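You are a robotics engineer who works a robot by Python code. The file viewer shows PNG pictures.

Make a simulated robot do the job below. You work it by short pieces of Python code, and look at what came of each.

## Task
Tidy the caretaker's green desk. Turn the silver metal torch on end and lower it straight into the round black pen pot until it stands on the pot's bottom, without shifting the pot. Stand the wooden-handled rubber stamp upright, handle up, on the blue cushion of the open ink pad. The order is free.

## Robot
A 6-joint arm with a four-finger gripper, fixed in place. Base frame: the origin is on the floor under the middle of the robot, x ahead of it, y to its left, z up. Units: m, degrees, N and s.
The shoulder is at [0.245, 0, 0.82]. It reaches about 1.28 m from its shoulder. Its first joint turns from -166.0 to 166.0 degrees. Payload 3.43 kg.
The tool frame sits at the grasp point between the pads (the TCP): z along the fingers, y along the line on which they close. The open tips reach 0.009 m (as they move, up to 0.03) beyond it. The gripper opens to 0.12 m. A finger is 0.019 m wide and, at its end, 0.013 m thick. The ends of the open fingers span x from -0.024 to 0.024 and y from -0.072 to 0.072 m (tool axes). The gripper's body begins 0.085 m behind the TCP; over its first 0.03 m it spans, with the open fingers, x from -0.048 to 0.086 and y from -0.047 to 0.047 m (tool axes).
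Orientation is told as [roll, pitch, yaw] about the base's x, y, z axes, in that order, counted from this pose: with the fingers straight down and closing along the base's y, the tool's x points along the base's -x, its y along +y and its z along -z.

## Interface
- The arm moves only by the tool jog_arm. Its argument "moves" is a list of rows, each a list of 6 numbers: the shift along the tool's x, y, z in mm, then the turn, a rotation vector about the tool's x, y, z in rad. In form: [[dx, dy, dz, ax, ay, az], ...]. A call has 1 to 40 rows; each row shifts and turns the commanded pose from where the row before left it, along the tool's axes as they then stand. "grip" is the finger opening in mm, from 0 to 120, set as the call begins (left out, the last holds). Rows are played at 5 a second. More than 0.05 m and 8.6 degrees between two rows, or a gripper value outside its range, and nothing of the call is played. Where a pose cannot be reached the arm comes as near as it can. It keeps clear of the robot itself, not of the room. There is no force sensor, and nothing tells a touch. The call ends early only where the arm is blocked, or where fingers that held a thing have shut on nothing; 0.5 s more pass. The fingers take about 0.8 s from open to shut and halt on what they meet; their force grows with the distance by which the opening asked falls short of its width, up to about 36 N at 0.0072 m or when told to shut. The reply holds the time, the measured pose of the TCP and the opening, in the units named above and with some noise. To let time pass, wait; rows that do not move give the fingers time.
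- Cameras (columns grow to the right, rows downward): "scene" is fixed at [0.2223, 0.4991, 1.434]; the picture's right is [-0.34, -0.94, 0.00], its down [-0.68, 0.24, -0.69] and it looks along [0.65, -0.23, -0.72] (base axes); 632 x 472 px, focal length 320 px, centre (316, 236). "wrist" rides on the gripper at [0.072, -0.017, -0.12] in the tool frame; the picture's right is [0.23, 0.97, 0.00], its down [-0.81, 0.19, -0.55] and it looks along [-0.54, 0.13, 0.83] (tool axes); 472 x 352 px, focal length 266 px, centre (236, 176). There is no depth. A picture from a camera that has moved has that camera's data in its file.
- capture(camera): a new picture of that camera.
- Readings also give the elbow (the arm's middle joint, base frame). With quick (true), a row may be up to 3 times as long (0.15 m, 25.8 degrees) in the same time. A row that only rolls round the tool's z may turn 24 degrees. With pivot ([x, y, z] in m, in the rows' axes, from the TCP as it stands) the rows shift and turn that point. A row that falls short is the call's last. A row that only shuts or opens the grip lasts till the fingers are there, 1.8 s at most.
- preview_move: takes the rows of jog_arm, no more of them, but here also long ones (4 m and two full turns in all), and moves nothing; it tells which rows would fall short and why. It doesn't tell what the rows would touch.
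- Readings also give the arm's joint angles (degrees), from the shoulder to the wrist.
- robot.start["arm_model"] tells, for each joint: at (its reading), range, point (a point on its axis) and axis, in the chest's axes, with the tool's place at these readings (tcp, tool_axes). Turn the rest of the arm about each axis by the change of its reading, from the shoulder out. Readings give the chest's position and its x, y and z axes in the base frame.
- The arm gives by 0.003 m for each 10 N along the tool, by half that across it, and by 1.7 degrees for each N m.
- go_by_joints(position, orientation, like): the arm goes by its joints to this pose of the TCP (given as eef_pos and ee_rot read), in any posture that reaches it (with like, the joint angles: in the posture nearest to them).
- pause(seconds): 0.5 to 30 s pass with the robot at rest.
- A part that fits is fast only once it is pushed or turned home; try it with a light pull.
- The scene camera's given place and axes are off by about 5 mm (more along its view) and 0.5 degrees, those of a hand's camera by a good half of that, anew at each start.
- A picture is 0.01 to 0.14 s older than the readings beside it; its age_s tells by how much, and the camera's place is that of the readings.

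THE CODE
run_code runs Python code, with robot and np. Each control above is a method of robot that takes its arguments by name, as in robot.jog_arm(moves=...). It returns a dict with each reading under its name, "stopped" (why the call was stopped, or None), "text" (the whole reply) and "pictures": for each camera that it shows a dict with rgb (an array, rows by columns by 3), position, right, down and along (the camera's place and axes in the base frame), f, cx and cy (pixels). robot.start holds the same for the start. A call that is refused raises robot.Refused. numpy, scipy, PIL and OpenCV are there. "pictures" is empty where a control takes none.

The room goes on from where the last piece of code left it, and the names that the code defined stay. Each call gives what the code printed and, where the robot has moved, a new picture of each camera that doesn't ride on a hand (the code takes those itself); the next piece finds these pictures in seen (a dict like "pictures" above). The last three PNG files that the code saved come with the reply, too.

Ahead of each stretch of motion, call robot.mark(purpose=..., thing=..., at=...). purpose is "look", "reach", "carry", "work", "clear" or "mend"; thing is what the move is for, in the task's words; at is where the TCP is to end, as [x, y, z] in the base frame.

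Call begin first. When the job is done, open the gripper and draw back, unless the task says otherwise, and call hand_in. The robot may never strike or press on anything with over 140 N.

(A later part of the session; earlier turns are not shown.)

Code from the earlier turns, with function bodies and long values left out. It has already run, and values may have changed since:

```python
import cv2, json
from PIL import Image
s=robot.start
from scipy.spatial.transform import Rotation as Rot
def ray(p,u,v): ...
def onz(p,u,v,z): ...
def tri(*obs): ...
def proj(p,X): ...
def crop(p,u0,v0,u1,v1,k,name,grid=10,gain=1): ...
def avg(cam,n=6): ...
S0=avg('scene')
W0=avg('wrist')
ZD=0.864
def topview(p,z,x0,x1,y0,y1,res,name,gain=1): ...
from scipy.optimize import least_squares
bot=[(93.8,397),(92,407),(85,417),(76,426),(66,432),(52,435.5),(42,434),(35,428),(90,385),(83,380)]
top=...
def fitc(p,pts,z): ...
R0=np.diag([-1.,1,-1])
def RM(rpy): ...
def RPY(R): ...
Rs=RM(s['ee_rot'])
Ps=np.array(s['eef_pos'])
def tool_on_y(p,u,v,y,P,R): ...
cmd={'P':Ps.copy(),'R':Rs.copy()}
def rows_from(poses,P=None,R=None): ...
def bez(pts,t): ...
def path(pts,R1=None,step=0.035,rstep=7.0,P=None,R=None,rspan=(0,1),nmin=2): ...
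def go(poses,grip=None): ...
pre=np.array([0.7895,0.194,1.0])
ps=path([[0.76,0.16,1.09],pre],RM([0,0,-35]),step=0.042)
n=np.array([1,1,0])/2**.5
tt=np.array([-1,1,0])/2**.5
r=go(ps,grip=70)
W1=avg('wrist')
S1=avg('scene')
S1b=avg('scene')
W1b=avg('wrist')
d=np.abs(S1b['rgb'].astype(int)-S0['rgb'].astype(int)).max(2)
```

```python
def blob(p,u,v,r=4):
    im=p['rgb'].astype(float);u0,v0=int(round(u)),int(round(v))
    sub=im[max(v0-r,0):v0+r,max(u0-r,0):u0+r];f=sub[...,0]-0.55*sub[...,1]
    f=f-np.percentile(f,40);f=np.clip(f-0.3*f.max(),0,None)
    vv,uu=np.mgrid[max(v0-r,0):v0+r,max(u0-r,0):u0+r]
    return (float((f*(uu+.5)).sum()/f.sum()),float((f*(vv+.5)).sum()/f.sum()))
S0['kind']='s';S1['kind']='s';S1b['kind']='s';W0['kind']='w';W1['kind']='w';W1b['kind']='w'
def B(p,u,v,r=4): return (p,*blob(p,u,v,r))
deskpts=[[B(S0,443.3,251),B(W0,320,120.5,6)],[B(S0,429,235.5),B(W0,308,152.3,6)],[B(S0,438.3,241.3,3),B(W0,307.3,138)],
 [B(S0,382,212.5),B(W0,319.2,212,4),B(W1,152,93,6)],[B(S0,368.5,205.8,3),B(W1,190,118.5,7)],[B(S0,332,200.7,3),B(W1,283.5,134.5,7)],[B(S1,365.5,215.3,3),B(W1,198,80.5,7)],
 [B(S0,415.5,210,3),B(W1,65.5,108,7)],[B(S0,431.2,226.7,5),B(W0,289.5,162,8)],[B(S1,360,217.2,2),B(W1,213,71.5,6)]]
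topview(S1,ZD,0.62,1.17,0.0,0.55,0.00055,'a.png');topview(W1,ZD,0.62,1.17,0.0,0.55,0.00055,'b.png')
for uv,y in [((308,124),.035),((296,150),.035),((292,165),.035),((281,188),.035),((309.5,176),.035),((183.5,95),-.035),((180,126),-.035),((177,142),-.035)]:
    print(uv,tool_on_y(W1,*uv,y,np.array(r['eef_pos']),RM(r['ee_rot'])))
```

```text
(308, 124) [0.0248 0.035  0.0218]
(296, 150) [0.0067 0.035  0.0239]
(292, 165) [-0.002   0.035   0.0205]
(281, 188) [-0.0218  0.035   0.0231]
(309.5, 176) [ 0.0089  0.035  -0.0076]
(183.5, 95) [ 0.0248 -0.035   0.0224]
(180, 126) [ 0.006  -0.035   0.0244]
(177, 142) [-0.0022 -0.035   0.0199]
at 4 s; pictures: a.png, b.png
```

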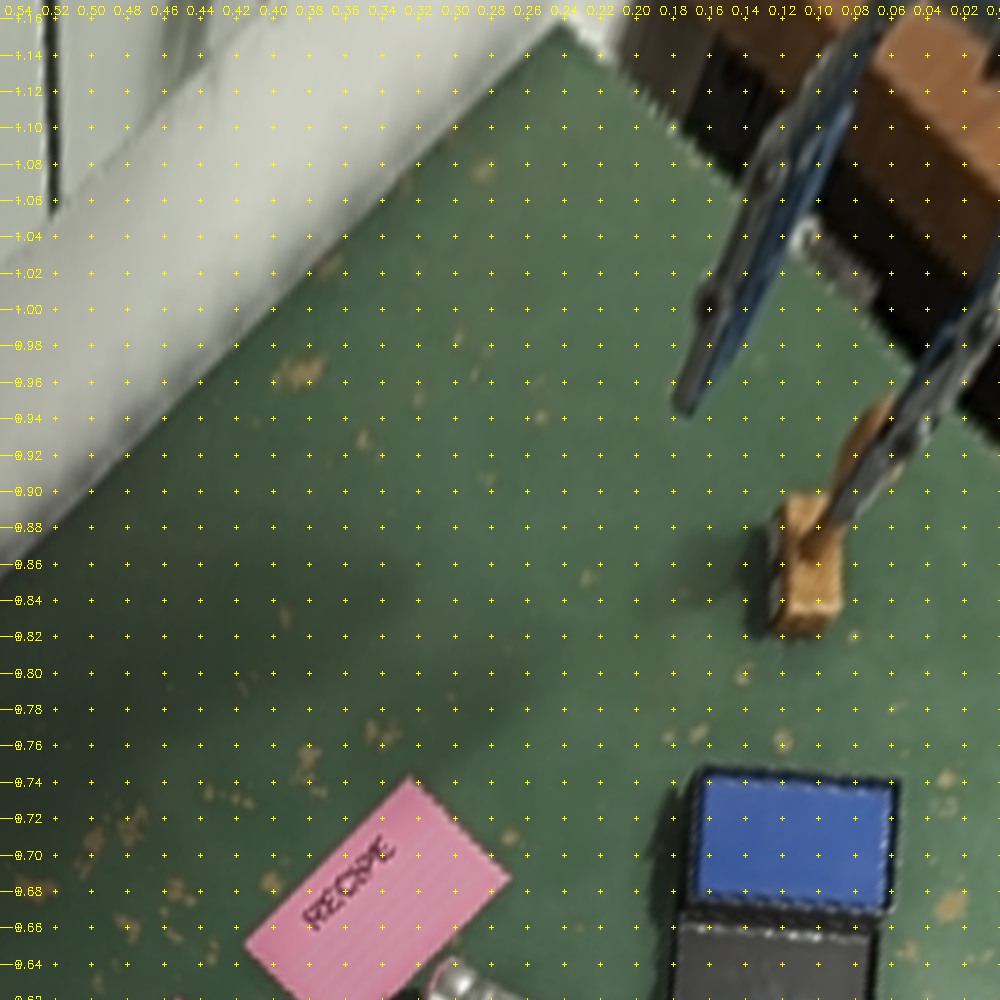

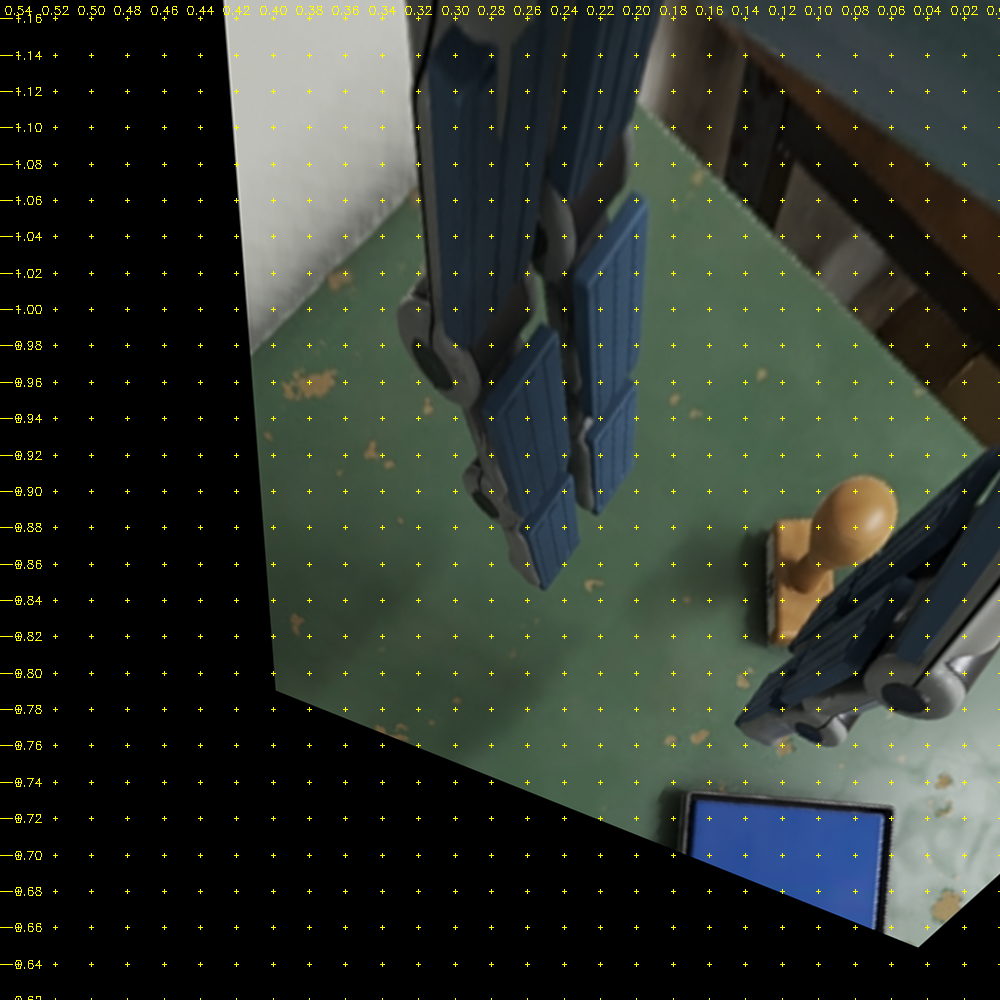

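```python
def BW(p,x,y,r):
    u,v=proj(p,[x,y,ZD]);return B(p,u,v,r)
deskpts+=[[BW(S1,0.966,0.385,6),BW(W1,0.959,0.380,16)],[BW(S1,0.831,0.393,3),BW(W1,0.827,0.387,8)],[BW(S1,0.928,0.350,2),BW(W1,0.922,0.346,5)]]
cal=np.zeros(12)
def C(p,c=None):
    c=cal if c is None else c
    e=c[:6] if p['kind']=='s' else c[6:12]
    M=np.stack([p['right'],p['down'],p['along']],1);M2=M@Rot.from_rotvec(e[3:]).as_matrix()
    q=dict(p);q['position']=p['position']+M@e[:3];q['right'],q['down'],q['along']=M2.T;return q
# wrist camera in tool frame
WT=dict(W0);WT['position']=Rs.T@(W0['position']-Ps)
for k in ['right','down','along']: WT[k]=Rs.T@W0[k]
print({k:WT[k] for k in ['position','right','down','along']})
freepts=[[(S0,407,213.8),(W1,81,78),(W0,303.7,196)],[(S0,370.5,221),(W1,182,41)],[(S0,376,269.7),(W0,453.3,146.5)]]
fing=[((308,124),1,.035,0),((281,188),-1,.035,0),((183.5,95),1,-.035,0),((360,146.5),1,.06,1),((324,213),-1,.06,1),((124,93),1,-.06,1),((123.5,176),-1,-.06,1)]
def ba():
    global cal
    x0=np.concatenate([np.zeros(12),[ZD,0.023,0.023,0.004]]+[tri(*o)[0][:2] for o in deskpts]+[tri(*o)[0] for o in freepts])
    def f(x):
        c=x[:12];res=list(c/np.array([.004,.004,.007,.007,.007,.007,.002,.002,.003,.004,.004,.004]));i=16;cache={}
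        def cc(p):
            if id(p) not in cache: cache[id(p)]=C(p,c)
            return cache[id(p)]
        for o in deskpts:
            X=[x[i],x[i+1],x[12]];i+=2
            for p,u,v in o: res+=list((proj(cc(p),X)-[u,v])/(0.4 if p['kind']=='s' else 0.8))
        for o in freepts:
            X=x[i:i+3];i+=3
            for p,u,v in o: res+=list((proj(cc(p),X)-[u,v])/(0.8 if p['kind']=='s' else 1.2))
        for uv,sx,y,k in fing: res+=list((proj(cc(WT),[sx*x[13],y,x[14+k]])-uv)/2.0)
        res.append((x[13]-0.023)/0.001)
        return np.array(res)
    r_=least_squares(f,x0,loss='soft_l1',x_scale=0.001);cal=r_.x[:12]
    print('cal',cal.round(4),'desk',r_.x[12:16].round(4),'rms',np.sqrt(np.mean(r_.fun**2)).round(2),np.abs(r_.fun).max().round(1));return r_
rb=ba();zd=rb.x[12]
print('knob',tri((C(S1b),372.2,175.2),(C(W1b),178.7,198)))
print('corner',tri((C(S1b),370.5,196),(C(W1b),184.5,144)),tri((C(S1b),360.7,183.7),(C(W1b),209.5,189)))
print('pad',[tri(*[(C(p),u,v) for p,u,v in o]) for o in freepts])
K=tri((C(S1b),372.2,175.2),(C(W1b),178.7,198))[0];print('knob dia',33.5/266.4*((K-C(W1b)['position'])@W1b['along']))
pc=[onz(C(S0),u,v,0.877) for u,v in [(370.5,221),(407,213.8),(418,229.8),(380.7,238.5)]];print(np.round(pc,4),np.mean(pc,0))
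```

```text
{'position': array([ 0.07137938, -0.01663204, -0.11904675]), 'right': array([ 0.23049855,  0.97309823, -0.00139608]), 'down': array([-0.81010058,  0.19104881, -0.55424902]), 'along': array([-0.53913248,  0.12879152,  0.83233679])}
cal [ 0.0016  0.0001  0.0122 -0.0013  0.0035 -0.0015 -0.0019  0.0007 -0.0001
  0.0033  0.0038 -0.0017] desk [0.8632 0.0233 0.022  0.0047] rms 0.33 1.7
knob (array([0.8430156 , 0.1140064 , 0.92502064]), [0.0003, 0.0003])
corner (array([0.81153025, 0.12888115, 0.88242127]), [0.0001, 0.0001]) (array([0.87390948, 0.12756813, 0.87862983]), [0.0004, 0.0004])
pad [(array([0.72243856, 0.06971733, 0.87573058]), [0.0009, 0.0013, 0.0006]), (array([0.72891346, 0.16905201, 0.87671951]), [0.0002, 0.0002]), (array([0.57338283, 0.23688394, 0.89742223]), [0.0001, 0.0001])]
knob dia 0.031396399311163205
[[0.7287 0.1695 0.877 ]
 [0.7217 0.0696 0.877 ]
 [0.6622 0.0746 0.877 ]
 [0.6665 0.1737 0.877 ]] [0.69476285 0.12184499 0.877     ]
at 4 s; pictures: none, as the robot has not moved
```

```python
print(robot.capture(camera='wrist').keys())
def rebase(r): cmd['P']=np.array(r['eef_pos']);cmd['R']=RM(r['ee_rot'])
rebase(r)
G=np.array([0.843,0.114,0.939])
robot.mark(purpose='reach',thing='wooden-handled rubber stamp',at=G.tolist())
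ps=path([[G[0],G[1],1.003],[G[0],G[1],1.0],G],RM([0,0,-35]),step=0.025)
r=go(ps)
W2=avg('wrist');W2['kind']='w'
crop(W2,0,0,472,352,2,'a.png',grid=20);print(proj(C(W2),K))
```

```text
dict_keys(['stopped', 'text', 'taken', 'pictures'])
time_s: 6.4
eef_pos: [0.8426, 0.1155, 0.9381]
ee_rot: [-0.1, 0.0, -35.1]
gripper_width: 0.07
joint angles: [-11.2, 7.9, 0.0, 105.9, -0.2, 89.2, 46.3]
elbow: [0.3111, 0.0136, 1.3164]
joints allow a turn about the tool's z of: [120.0, -210.0]
chest position: [0.255, 0.0001, 0.8166]
chest axes: [[0.9999, 0.0, -0.0133], [0.0, 1.0, 0.0], [0.0133, 0.0, 0.9999]] | stopped None
cmd [0.843 0.114 0.939] [  0.   0. -35.]
[237.62870691 157.07039586]
at 6 s; pictures: scene, a.png
```

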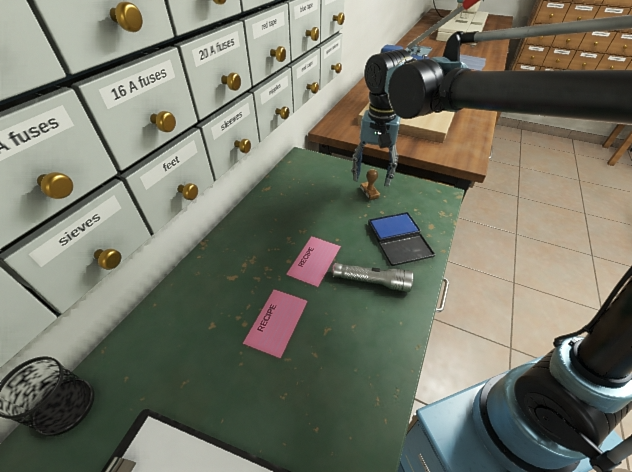

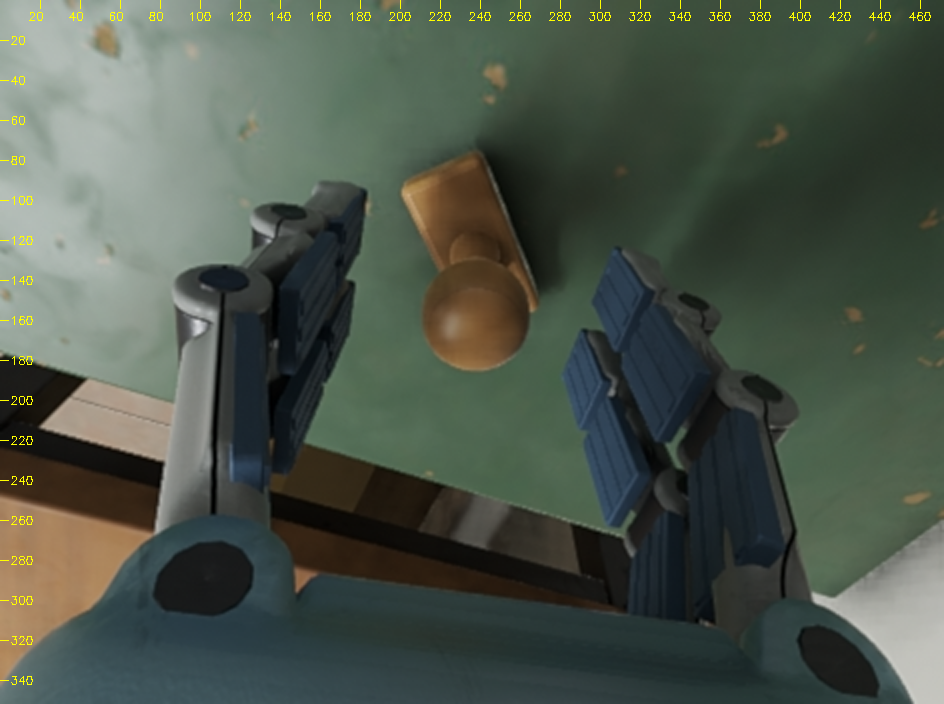

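```python
r=robot.jog_arm(moves=[[0]*6],grip=22);print(r['text'])
W3=avg('wrist');W3['kind']='w'
crop(W3,0,0,472,352,2,'a.png',grid=20)
```

```text
time_s: 7.1
eef_pos: [0.8429, 0.1146, 0.9391]
ee_rot: [-0.2, 0.0, -35.1]
gripper_width: 0.0306
joint angles: [-11.2, 7.9, 0.0, 105.8, -0.2, 89.3, 46.2]
elbow: [0.3119, 0.0136, 1.313]
joints allow a turn about the tool's z of: [120.0, -210.0]
chest position: [0.255, 0.0001, 0.8166]
chest axes: [[0.9999, 0.0, -0.0133], [0.0, 1.0, 0.0], [0.0133, 0.0, 0.9999]]
at 7 s; pictures: scene, a.png
```

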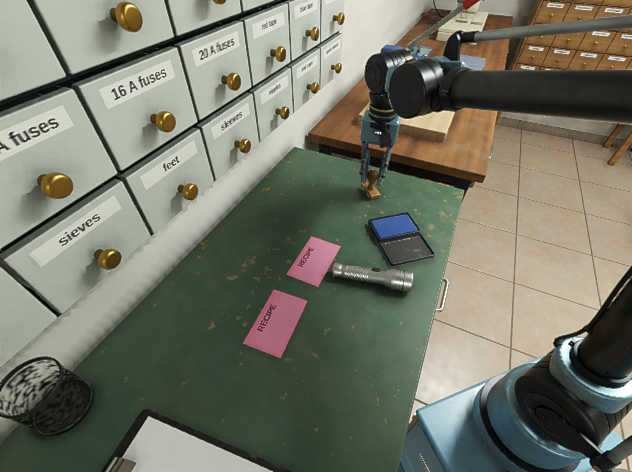

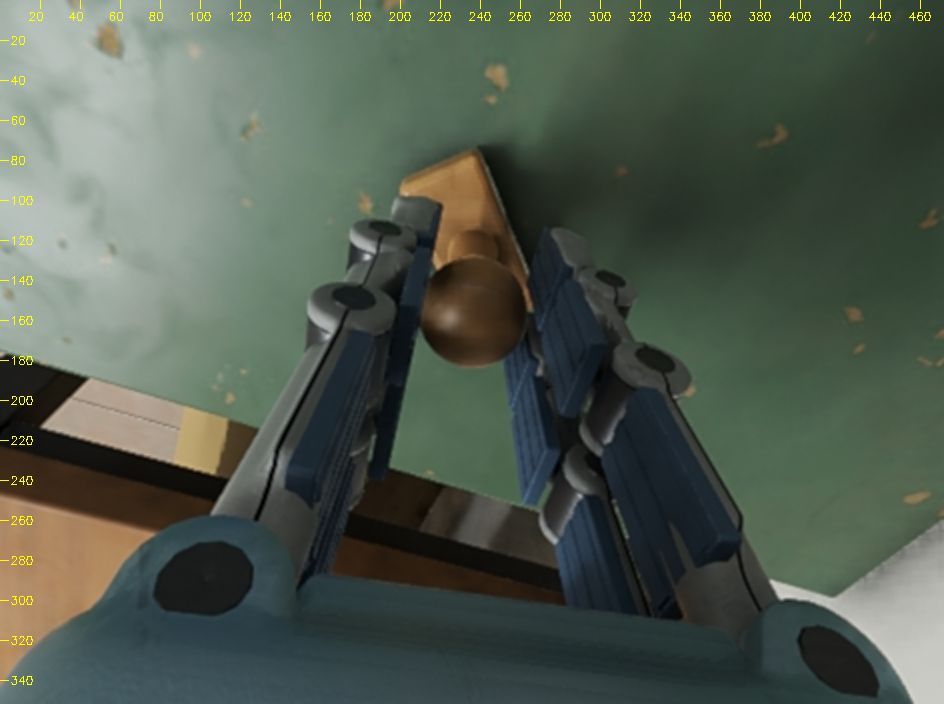

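```python
T=np.array([0.695,0.1215,0.952])
robot.mark(purpose='carry',thing='wooden-handled rubber stamp',at=T.tolist())
ps=path([[G[0],G[1],1.02],[T[0],T[1],1.02],[T[0],T[1],0.967]],RM([0,0,53]),step=0.03,rstep=10,rspan=(0.08,0.95))
rw=np.array(rows_from(ps));print(len(ps),np.degrees(np.abs(rw[:,5]).max()))
ps=path([[G[0],G[1],1.02],[T[0],T[1],1.02],[T[0],T[1],0.967]],RM([0,0,53]),step=0.03,rstep=8.4,rspan=(0.06,0.98))
r=go(ps)
W4=avg('wrist');W4['kind']='w'
crop(W4,0,0,472,352,3,'a.png',grid=20);print(proj(C(W4),pc))
```

```text
14 9.843791622012183
time_s: 10.7
eef_pos: [0.6948, 0.1201, 0.966]
ee_rot: [-0.1, 0.0, 52.9]
gripper_width: 0.0306
joint angles: [-15.6, -9.4, 0.0, 102.2, -0.1, 89.2, -37.3]
elbow: [0.1635, -0.0227, 1.3101]
joints allow a turn about the tool's z of: [210.0, -130.0]
chest position: [0.255, 0.0001, 0.8166]
chest axes: [[0.9999, 0.0, -0.0133], [0.0, 1.0, 0.0], [0.0133, 0.0, 0.9999]] | stopped None
cmd [0.695  0.1215 0.967 ] [ 0.  0. 53.]
[[226.30404738 170.53128321]
 [178.03443155  60.89500595]
 [256.82723278  31.23634962]
 [292.57464695 150.44727659]]
at 11 s; pictures: scene, a.png
```

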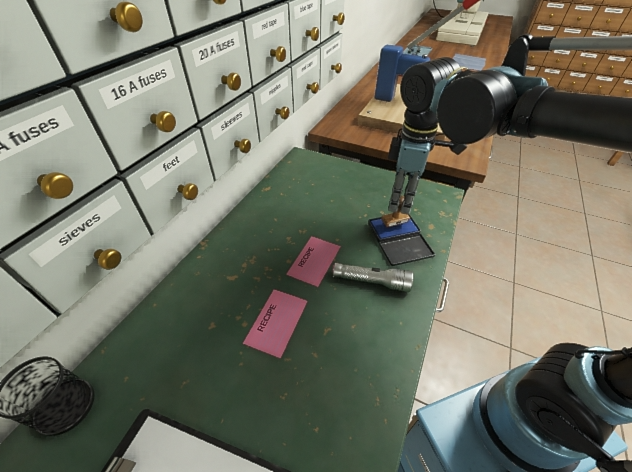

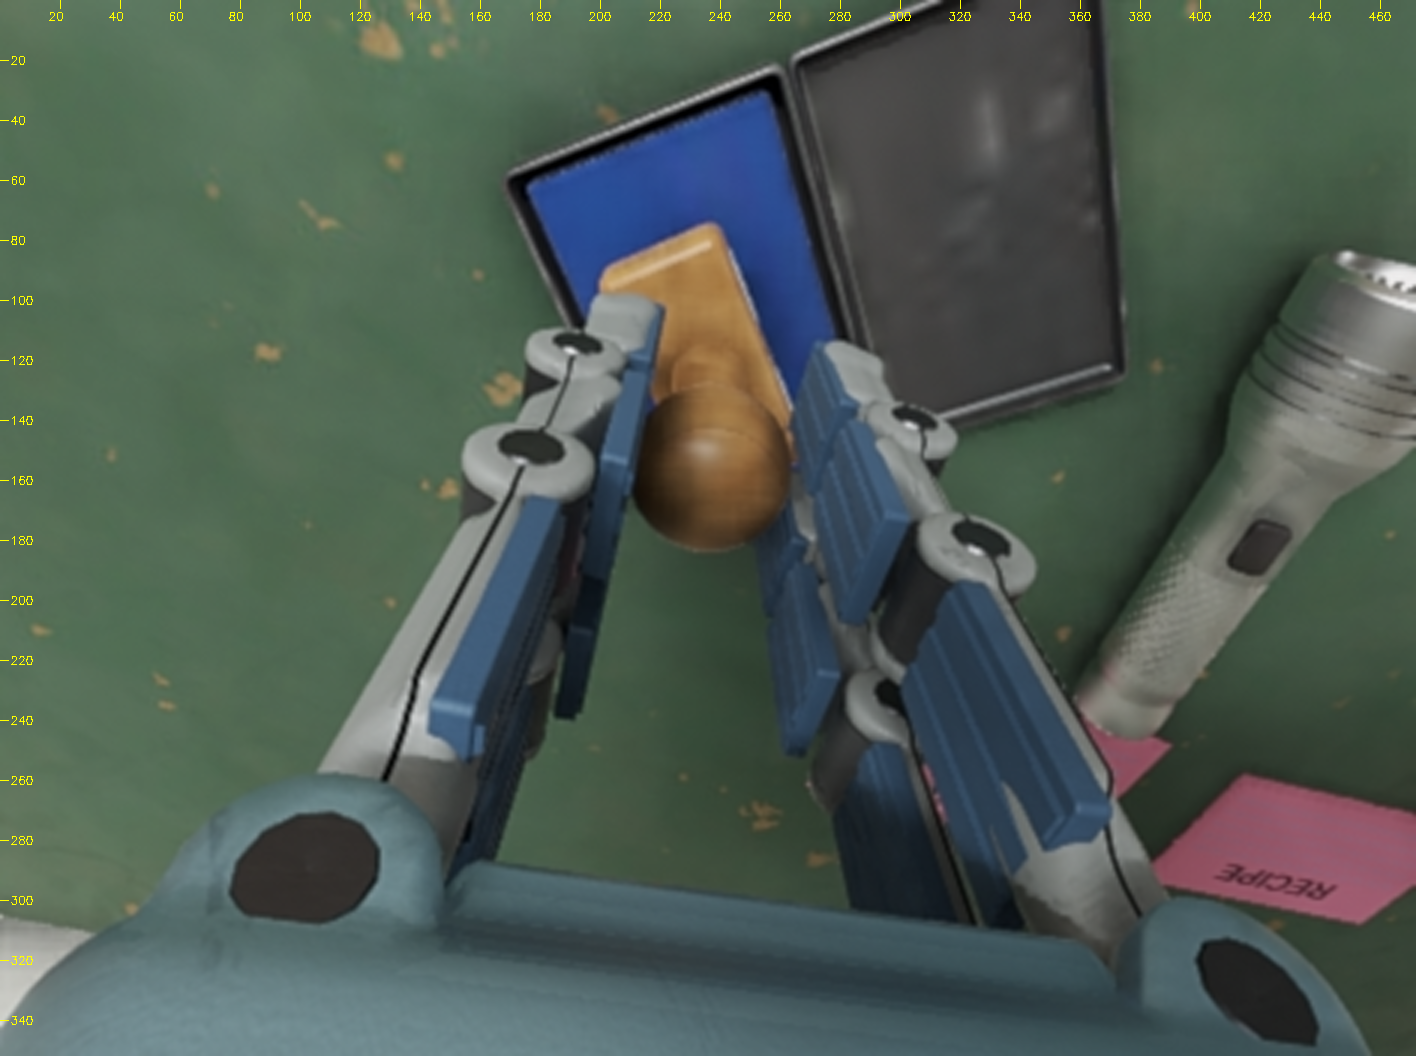

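```python
deskpts[3].append(B(W4,167.5,129,8));deskpts[4].append(B(W4,89.5,117.5,7));deskpts[6].append(B(W4,149,163,4));deskpts[7].append(B(W4,127,13.5,10))
deskpts[4].append(B(W2,247.5,38,8));deskpts[5].append(B(W2,387,68,9))
deskpts.append([BW(S0,0.710,0.270,3),B(W4,354.5,211,4),B(W0,442.5,169,4)])
deskpts.append([(S0,274.3,289.5),(W4,414.5,258)]);deskpts.append([(S0,243,343.2),(W4,453.5,307.5)])
print([tri(*[(C(p),u,v) for p,u,v in o]) for o in deskpts[-3:]])
crop(S0,230,225,350,365,8,'a.png');crop(W4,340,70,472,320,5,'b.png');crop(W4,160,10,290,130,8,'c.png')
print(tri((C(W4),175.5,61.5),(C(W1),81,78),(C(S0),407,213.8),(C(W0),303.7,196)),tri((C(W4),256,29.5),(C(S0),418,229.8),(C(W0),321,166)))
```

```text
[(array([0.63895677, 0.27178567, 0.8892515 ]), [0.0382, 0.0155, 0.0239]), (array([0.58682652, 0.43005296, 0.86245345]), [0.0326, 0.0326]), (array([0.52409108, 0.52947107, 0.86384191]), [0.0004, 0.0004])]
(array([0.72290871, 0.06955401, 0.87556862]), [0.001, 0.0016, 0.0009, 0.0002]) (array([0.66153876, 0.07410306, 0.87568125]), [0.001, 0.0013, 0.002])
at 11 s; pictures: a.png, b.png, c.png
```

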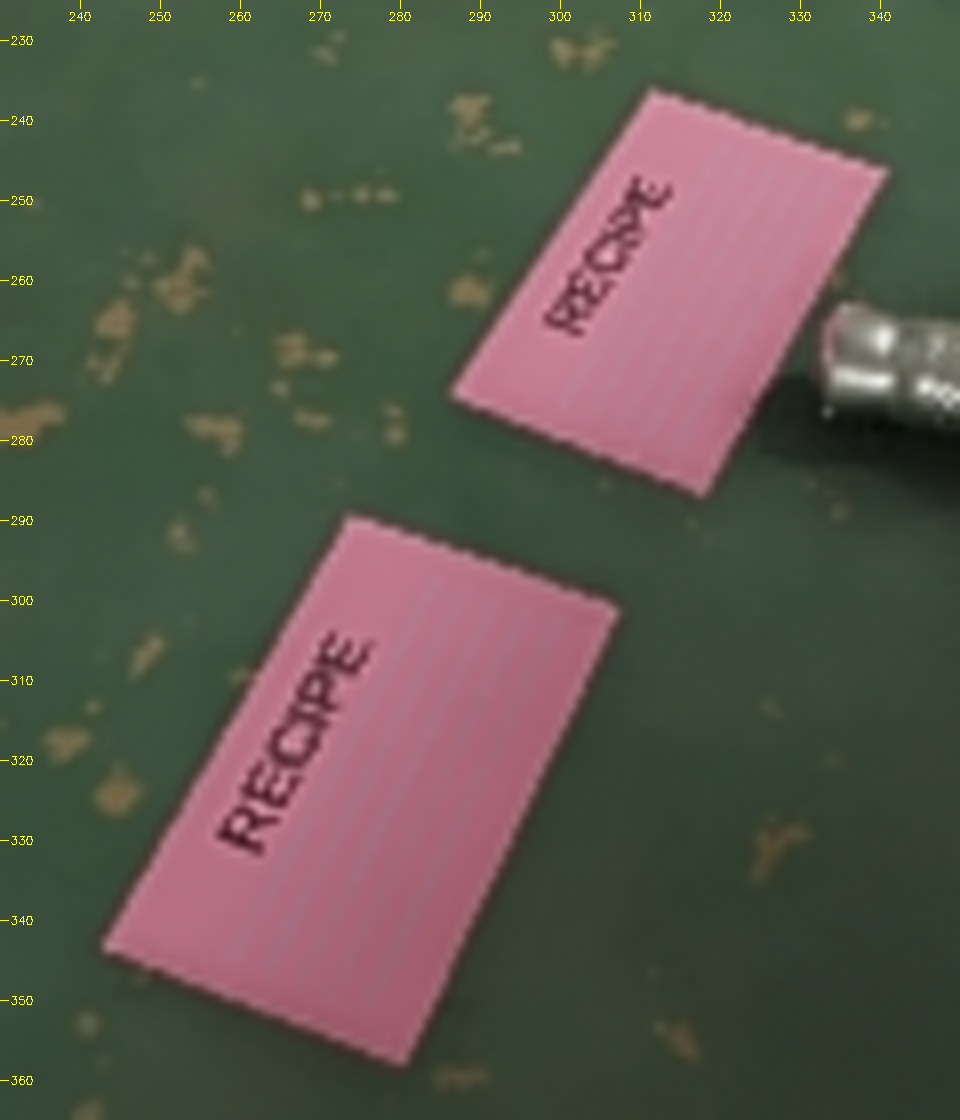

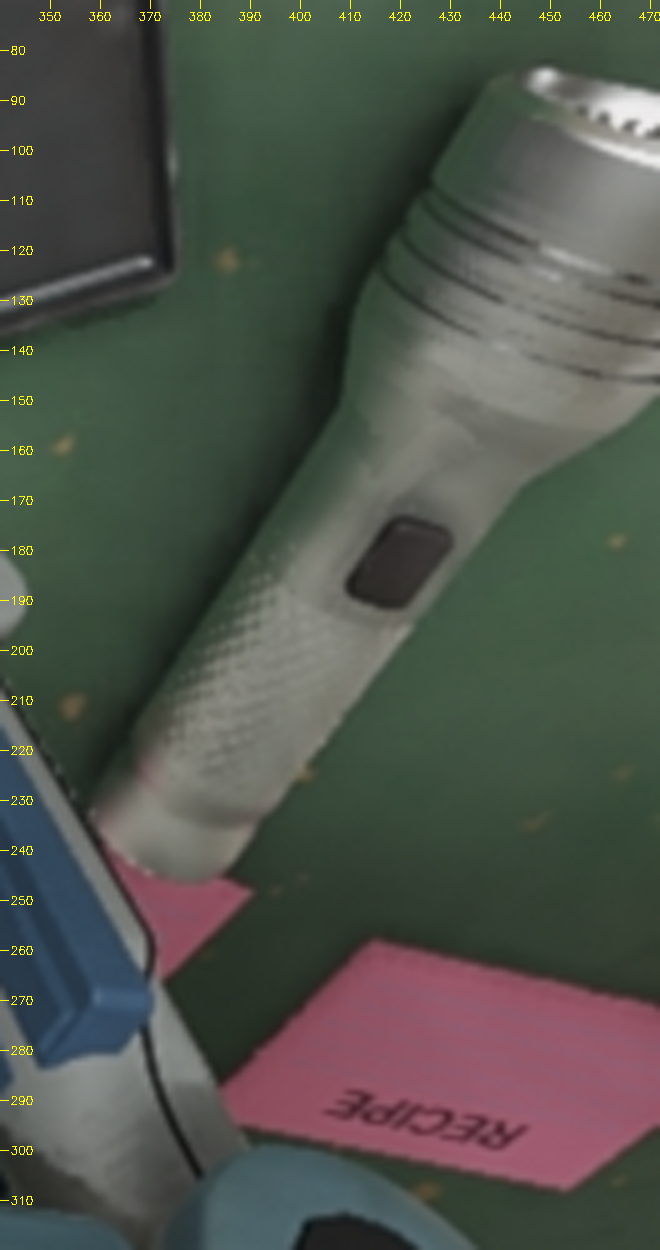

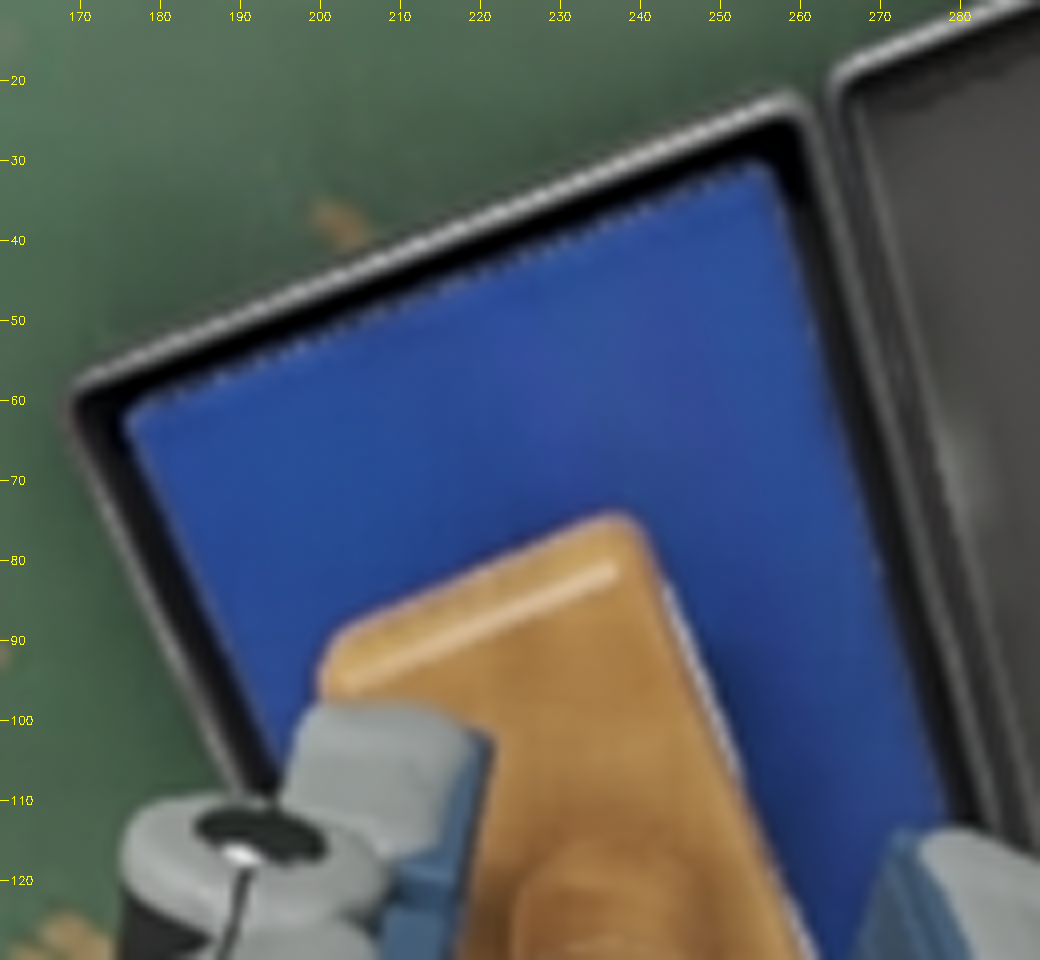

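```python
r=go(path([[T[0],T[1],0.951]],step=0.006))
W5=avg('wrist');W5['kind']='w';S5=avg('scene');S5['kind']='s'
deskpts=deskpts[:-3]
deskpts+=[[(S0,307.8,301),(W4,414.5,257.5)],[(S0,242.6,343.2),(W4,453.7,308)],[(S0,318,287.3),(W4,391,248)],[B(S0,360,250.3,2),B(W4,352.7,159,4),B(W0,410.5,155.7,3)],[B(W4,354.5,211,4),B(W0,442.5,169,4)]]
freepts[0].append((W4,175.2,61.3));freepts[2].append((W4,420.3,182.7))
rb=ba();zd=rb.x[12]
# torch: silhouette rays tangent to cylinders
body=[(S0,345,264.7),(S0,355,266),(S0,368,267.6),(S0,345,277),(S0,357,279),(S0,372,281.5),
 (W4,405,155),(W4,390,179.5),(W4,372,207),(W4,440,173),(W4,420,198),(W4,400,224.5),(W0,438,143),(W0,451,167),(W0,462,136),(W0,470,152.5)]
head=[(S0,395,268.8),(S0,408,270.7),(S0,395,289.3),(S0,406,291.3),(W4,434,93),(W4,427,105),(W4,414,127),(W0,417.5,119),(W0,424,129),(W0,454,102),(W0,459,115)]
def ldist(p,u,v,A,a):
    o,d=ray(C(p),u,v);m=np.cross(d,a);return abs((o-A)@m)/np.linalg.norm(m)
def tm(x):
    return np.array([x[0],0.28,x[1]]),np.array([np.cos(x[2])*np.cos(x[3]),np.sin(x[2])*np.cos(x[3]),np.sin(x[3])])
def ft(x):
    A,a=tm(x);return [ldist(*o,A,a)-x[4] for o in body]+[ldist(*o,A,a)-x[5] for o in head]
rt=least_squares(ft,[0.592,0.882,1.0,-0.05,0.015,0.024]);A,a=tm(rt.x);print(rt.x.round(4),np.degrees(rt.x[2:4]),np.abs(rt.fun).max())
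def circ(c,a,r,n=40):
    e1=np.cross(a,[0.1,0.2,1.]);e1/=np.linalg.norm(e1);e2=np.cross(a,e1);t=np.linspace(0,2*np.pi,n)[:,None];return c+r*(np.cos(t)*e1+np.sin(t)*e2)
def over(p,box,k,curves,name,gain=1):
    im=crop(p,*box,k,name,gain=gain,grid=10 if k>3 else 20)
    for c in curves:
        uv=(proj(C(p),c)-box[:2])*k;cv2.polylines(im,[uv.round().astype(np.int32)],False,(255,0,0),1)
    Image.fromarray(im).save(name)
cs=[circ(A+a*0.038,a,rt.x[4]),circ(A-a*0.120,a,rt.x[5])]
over(S0,(320,250,430,305),9,cs,'a.png');over(W4,(340,70,472,270),5,cs,'b.png')
crop(S5,360,100,470,270,6,'c.png')
print('switch',tri(*[(C(p),u,v) for p,u,v in freepts[2]]))
```

```text
time_s: 11.8
eef_pos: [0.6944, 0.1211, 0.9525]
ee_rot: [-0.2, -0.4, 52.9]
gripper_width: 0.0306
joint angles: [-15.5, -9.1, 0.0, 104.0, -0.1, 89.0, -37.4]
elbow: [0.1691, -0.0231, 1.3105]
joints allow a turn about the tool's z of: [210.0, -130.0]
chest position: [0.2548, 0.0001, 0.8167]
chest axes: [[0.9999, 0.0, -0.013], [0.0, 1.0, 0.0], [0.013, 0.0, 0.9999]] | stopped None
cmd [0.695  0.1215 0.951 ] [ 0.  0. 53.]
cal [ 0.0015  0.0021  0.013   0.0036  0.0033 -0.0024 -0.0009  0.0021  0.0002
  0.0013  0.0025 -0.0022] desk [0.8648 0.0228 0.0187 0.0023] rms 9.92 74.0
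[ 0.5981  0.8812  0.9862 -0.046   0.0142  0.0214] [56.50494605 -2.63443409] 0.0014300001986102349
switch (array([0.57503209, 0.23705363, 0.89835853]), [0.0004, 0.0001, 0.0003])
at 12 s; pictures: scene, a.png, b.png, c.png
```

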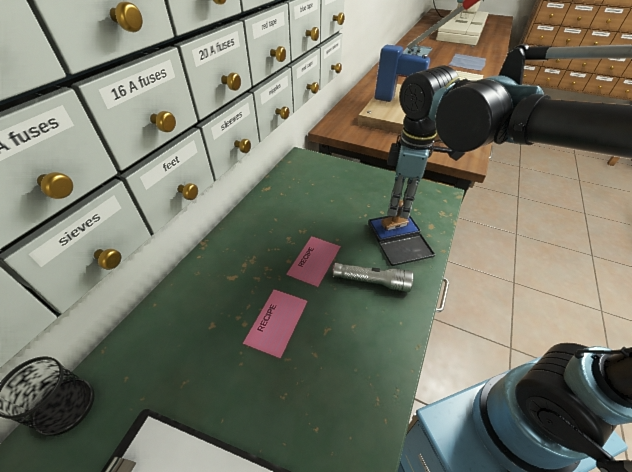

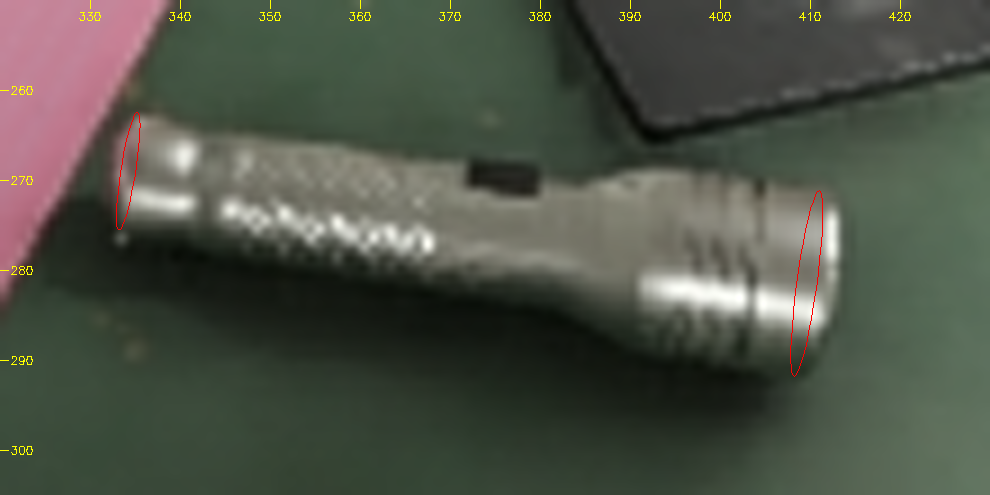

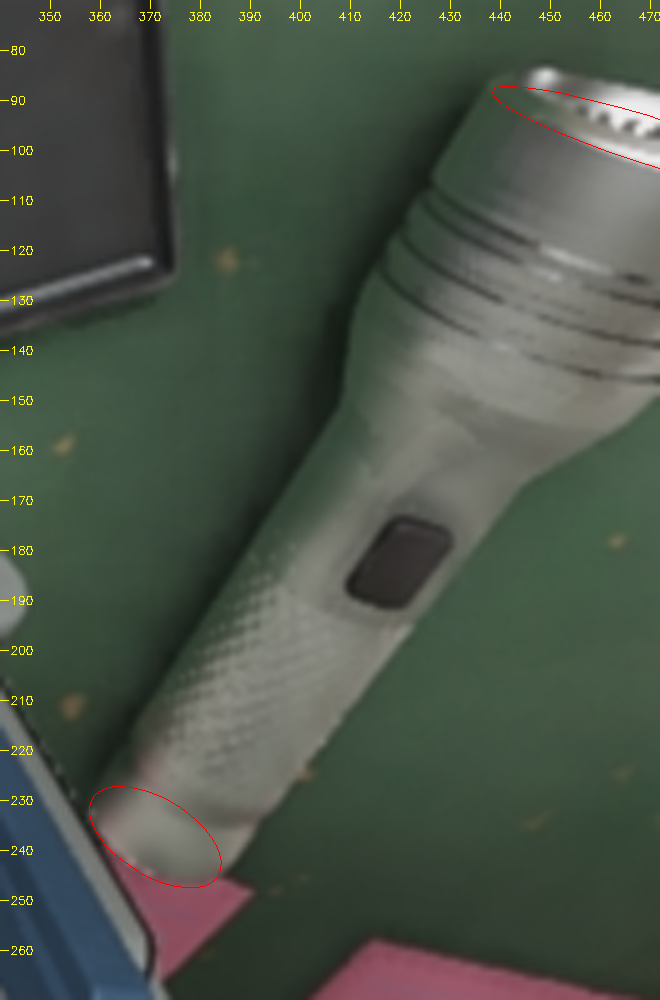

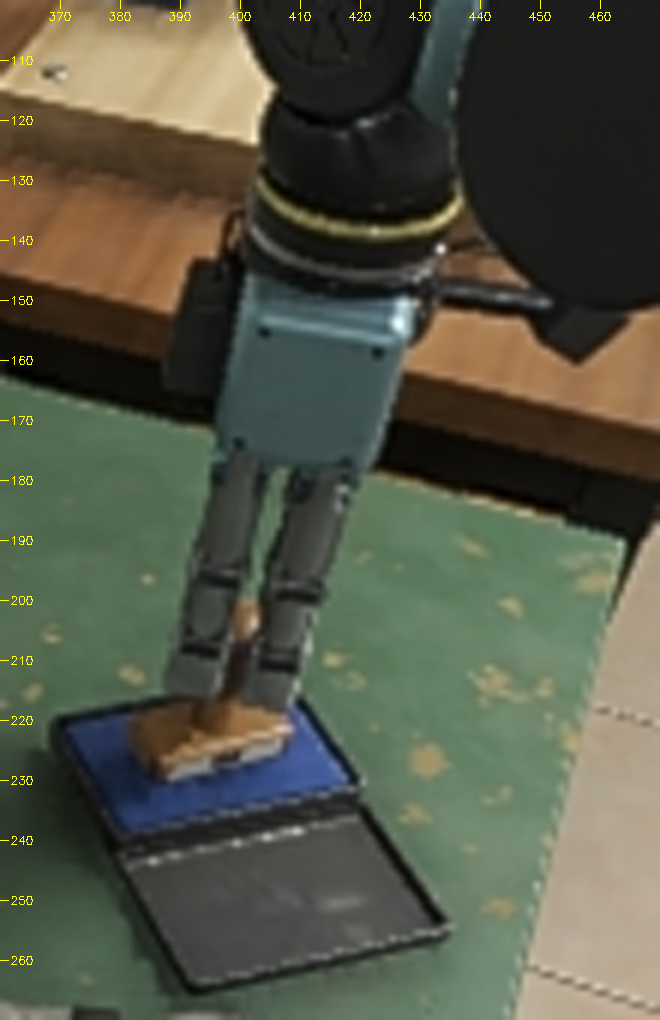

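```python
for i,o in enumerate(deskpts):
    print(i,[onz(C(p),u,v,0.8635)[:2].round(4).tolist() for p,u,v in o])
print(tool_on_y(C(WT),273.5,114,0.0153,np.zeros(3),np.eye(3)),tool_on_y(C(WT),221.5,102,-0.0153,np.zeros(3),np.eye(3)))
```

```text
0 [[0.5938, 0.0454], [0.5936, 0.0474]]
1 [[0.6487, 0.0484], [0.649, 0.0502]]
2 [[0.6247, 0.0385], [0.6251, 0.0403]]
3 [[0.763, 0.1171], [0.7631, 0.1192], [0.7612, 0.1179], [0.7627, 0.1196]]
4 [[0.7981, 0.1394], [0.7973, 0.1402], [0.82, 0.0818], [0.7974, 0.1403]]
5 [[0.8511, 0.2237], [0.8508, 0.2246], [0.8507, 0.2239]]
6 [[0.7672, 0.1632], [0.7664, 0.1643], [0.7977, 0.1421]]
7 [[0.7421, 0.0285], [0.7412, 0.0285], [0.7427, 0.0309]]
8 [[0.6736, 0.0257], [0.6737, 0.0278]]
9 [[0.7652, 0.1797], [0.7647, 0.1802]]
10 [[0.9617, 0.3784], [0.9606, 0.3791]]
11 [[0.8292, 0.3879], [0.8289, 0.3873]]
12 [[0.9254, 0.3455], [0.9239, 0.346]]
13 [[0.5717, 0.3879], [0.5701, 0.391]]
14 [[0.5262, 0.5298], [0.5231, 0.535]]
15 [[0.5964, 0.3569], [0.5954, 0.361]]
16 [[0.661, 0.2285], [0.6162, 0.216], [0.6161, 0.2159]]
17 [[0.6261, 0.2834], [0.6263, 0.2835]]
[0.0234 0.0153 0.0198] [ 0.0452 -0.0153 -0.0467]
at 12 s; pictures: none, as the robot has not moved
```

```python
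deskpts[4][2]=deskpts[6].pop(2);deskpts[16][0]=B(S0,374.3,263,2)
rb=ba();zd=rb.x[12]
rt=least_squares(ft,[0.592,0.882,1.0,-0.05,0.015,0.024]);A,a=tm(rt.x);print(rt.x.round(4),np.degrees(rt.x[2:4]),np.abs(rt.fun).max())
print(tool_on_y(C(WT),273.5,114,0.0153,np.zeros(3),np.eye(3)))
for z in [0.02,0.025,0.03]: print(z,proj(C(WT),[0.0233,0.0153,z]),proj(C(WT),[0.0233,-0.0153,z]))
print(fitc(C(S0),bot,zd+0.002))
for h in [0.09,0.095,0.1]: print(h,fitc(C(S0),top,zd+h))
def frame(az,pitch): # pitch: 0 fingers down, 90 fingers level along az
    return Rot.from_euler('z',az,degrees=True).as_matrix()@Rot.from_euler('y',-pitch,degrees=True).as_matrix()@R0
az=np.degrees(rt.x[2]);Rg=frame(az,-7.6)
print(Rg.round(3),RPY(Rg))
Pg=A+a*0.009-Rg[:,2]*0.017;print(Pg)
seq=[(np.array([T[0],T[1],1.0]),cmd['R']),(Pg+[0,0,0.07],Rg),(Pg,Rg),(Pg+[0,0,0.12],Rg),(np.array([0.5,0.56,1.1]),frame(64,40)),(np.array([0.47,0.72,1.13]),frame(70,85)),(np.array([0.505,0.813,1.12]),frame(70,85)),(np.array([0.505,0.813,1.0]),frame(70,85))]
print(robot.preview_move(moves=rows_from(seq))['text'])
```

```text
cal [ 0.0009  0.0008  0.0132  0.0013  0.0037 -0.0021 -0.0008  0.0012  0.0001
  0.0013  0.0019 -0.0005] desk [0.8644 0.0231 0.0202 0.0035] rms 0.47 1.9
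[ 0.5981  0.8808  0.9849 -0.0475  0.0142  0.0215] [56.42944075 -2.72241991] 0.0014950564531901259
[0.0241 0.0153 0.0204]
0.02 [273.11606897 115.70131459] [218.2216873  102.98080113]
0.025 [272.06064318 112.46181294] [218.70434081 100.0158186 ]
0.03 [271.06228158 109.3974629 ] [219.16020469  97.2154071 ]
(array([0.514 , 0.816 , 0.0413]), np.float64(0.0014))
0.09 (array([0.5162, 0.8171, 0.039 ]), np.float64(0.0008))
0.095 (array([0.5131, 0.8137, 0.0386]), np.float64(0.0008))
0.1 (array([0.5101, 0.8103, 0.0382]), np.float64(0.0008))
[[-0.548 -0.833 -0.073]
 [-0.826  0.553 -0.11 ]
 [ 0.132  0.    -0.991]] [-3.18055468e-15  7.60000000e+00  5.64294408e+01]
[0.6043054  0.28936373 0.89721554]
every row is in reach
at 12 s; pictures: scene
```

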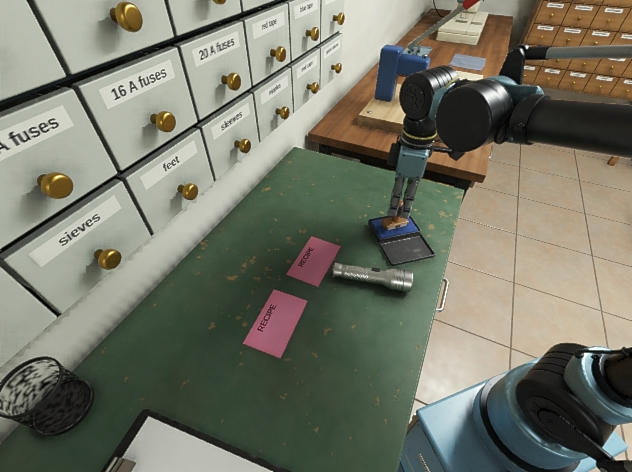

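```python
robot.mark(purpose='clear',thing='wooden-handled rubber stamp',at=[T[0],T[1],1.0])
r=robot.jog_arm(moves=[[0]*6],grip=66);print(r['gripper_width'])
r=go(path([[T[0],T[1],0.995]],step=0.02))
robot.mark(purpose='reach',thing='silver metal torch',at=Pg.tolist())
pre=Pg-Rg[:,2]*0.045
r=go(path([[T[0]-0.01,T[1]+0.02,1.015],Pg-Rg[:,2]*0.11,pre],Rg,step=0.035))
W6=avg('wrist');W6['kind']='w';S6=avg('scene');S6['kind']='s'
cs=[circ(A+a*0.038,a,rt.x[4]),circ(A-a*0.122,a,rt.x[5]),np.array([A+a*0.038,A-a*0.122]),circ(A,a,rt.x[4]),circ(A-a*.05,a,rt.x[4])]
over(W6,(0,0,472,352),3,cs,'a.png');over(S6,(300,170,450,305),7,cs,'b.png')
```

```text
0.0655
time_s: 13.6
eef_pos: [0.6943, 0.122, 0.9931]
ee_rot: [0.0, -0.1, 53.5]
gripper_width: 0.0655
joint angles: [-15.7, -10.2, 0.0, 98.5, -0.1, 89.1, -37.7]
elbow: [0.1592, -0.0239, 1.3115]
joints allow a turn about the tool's z of: [210.0, -130.0]
chest position: [0.255, 0.0001, 0.8166]
chest axes: [[0.9999, 0.0, -0.0133], [0.0, 1.0, 0.0], [0.0133, 0.0, 0.9999]] | stopped None
cmd [0.695  0.1215 0.995 ] [ 0.  0. 53.]
time_s: 16.2
eef_pos: [0.6076, 0.2941, 0.9392]
ee_rot: [-0.2, 7.5, 56.7]
gripper_width: 0.0655
joint angles: [-41.5, -4.3, 0.0, 106.8, -2.7, 96.6, -15.4]
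elbow: [0.2172, -0.0254, 1.316]
joints allow a turn about the tool's z of: [180.0, -150.0]
chest position: [0.2549, 0.0002, 0.8167]
chest axes: [[0.9999, 0.0, -0.0133], [0.0, 1.0, -0.0001], [0.0133, 0.0001, 0.9999]] | stopped None
cmd [0.6076 0.2943 0.9418] [-0.   7.6 56.4]
at 16 s; pictures: scene, a.png, b.png
```

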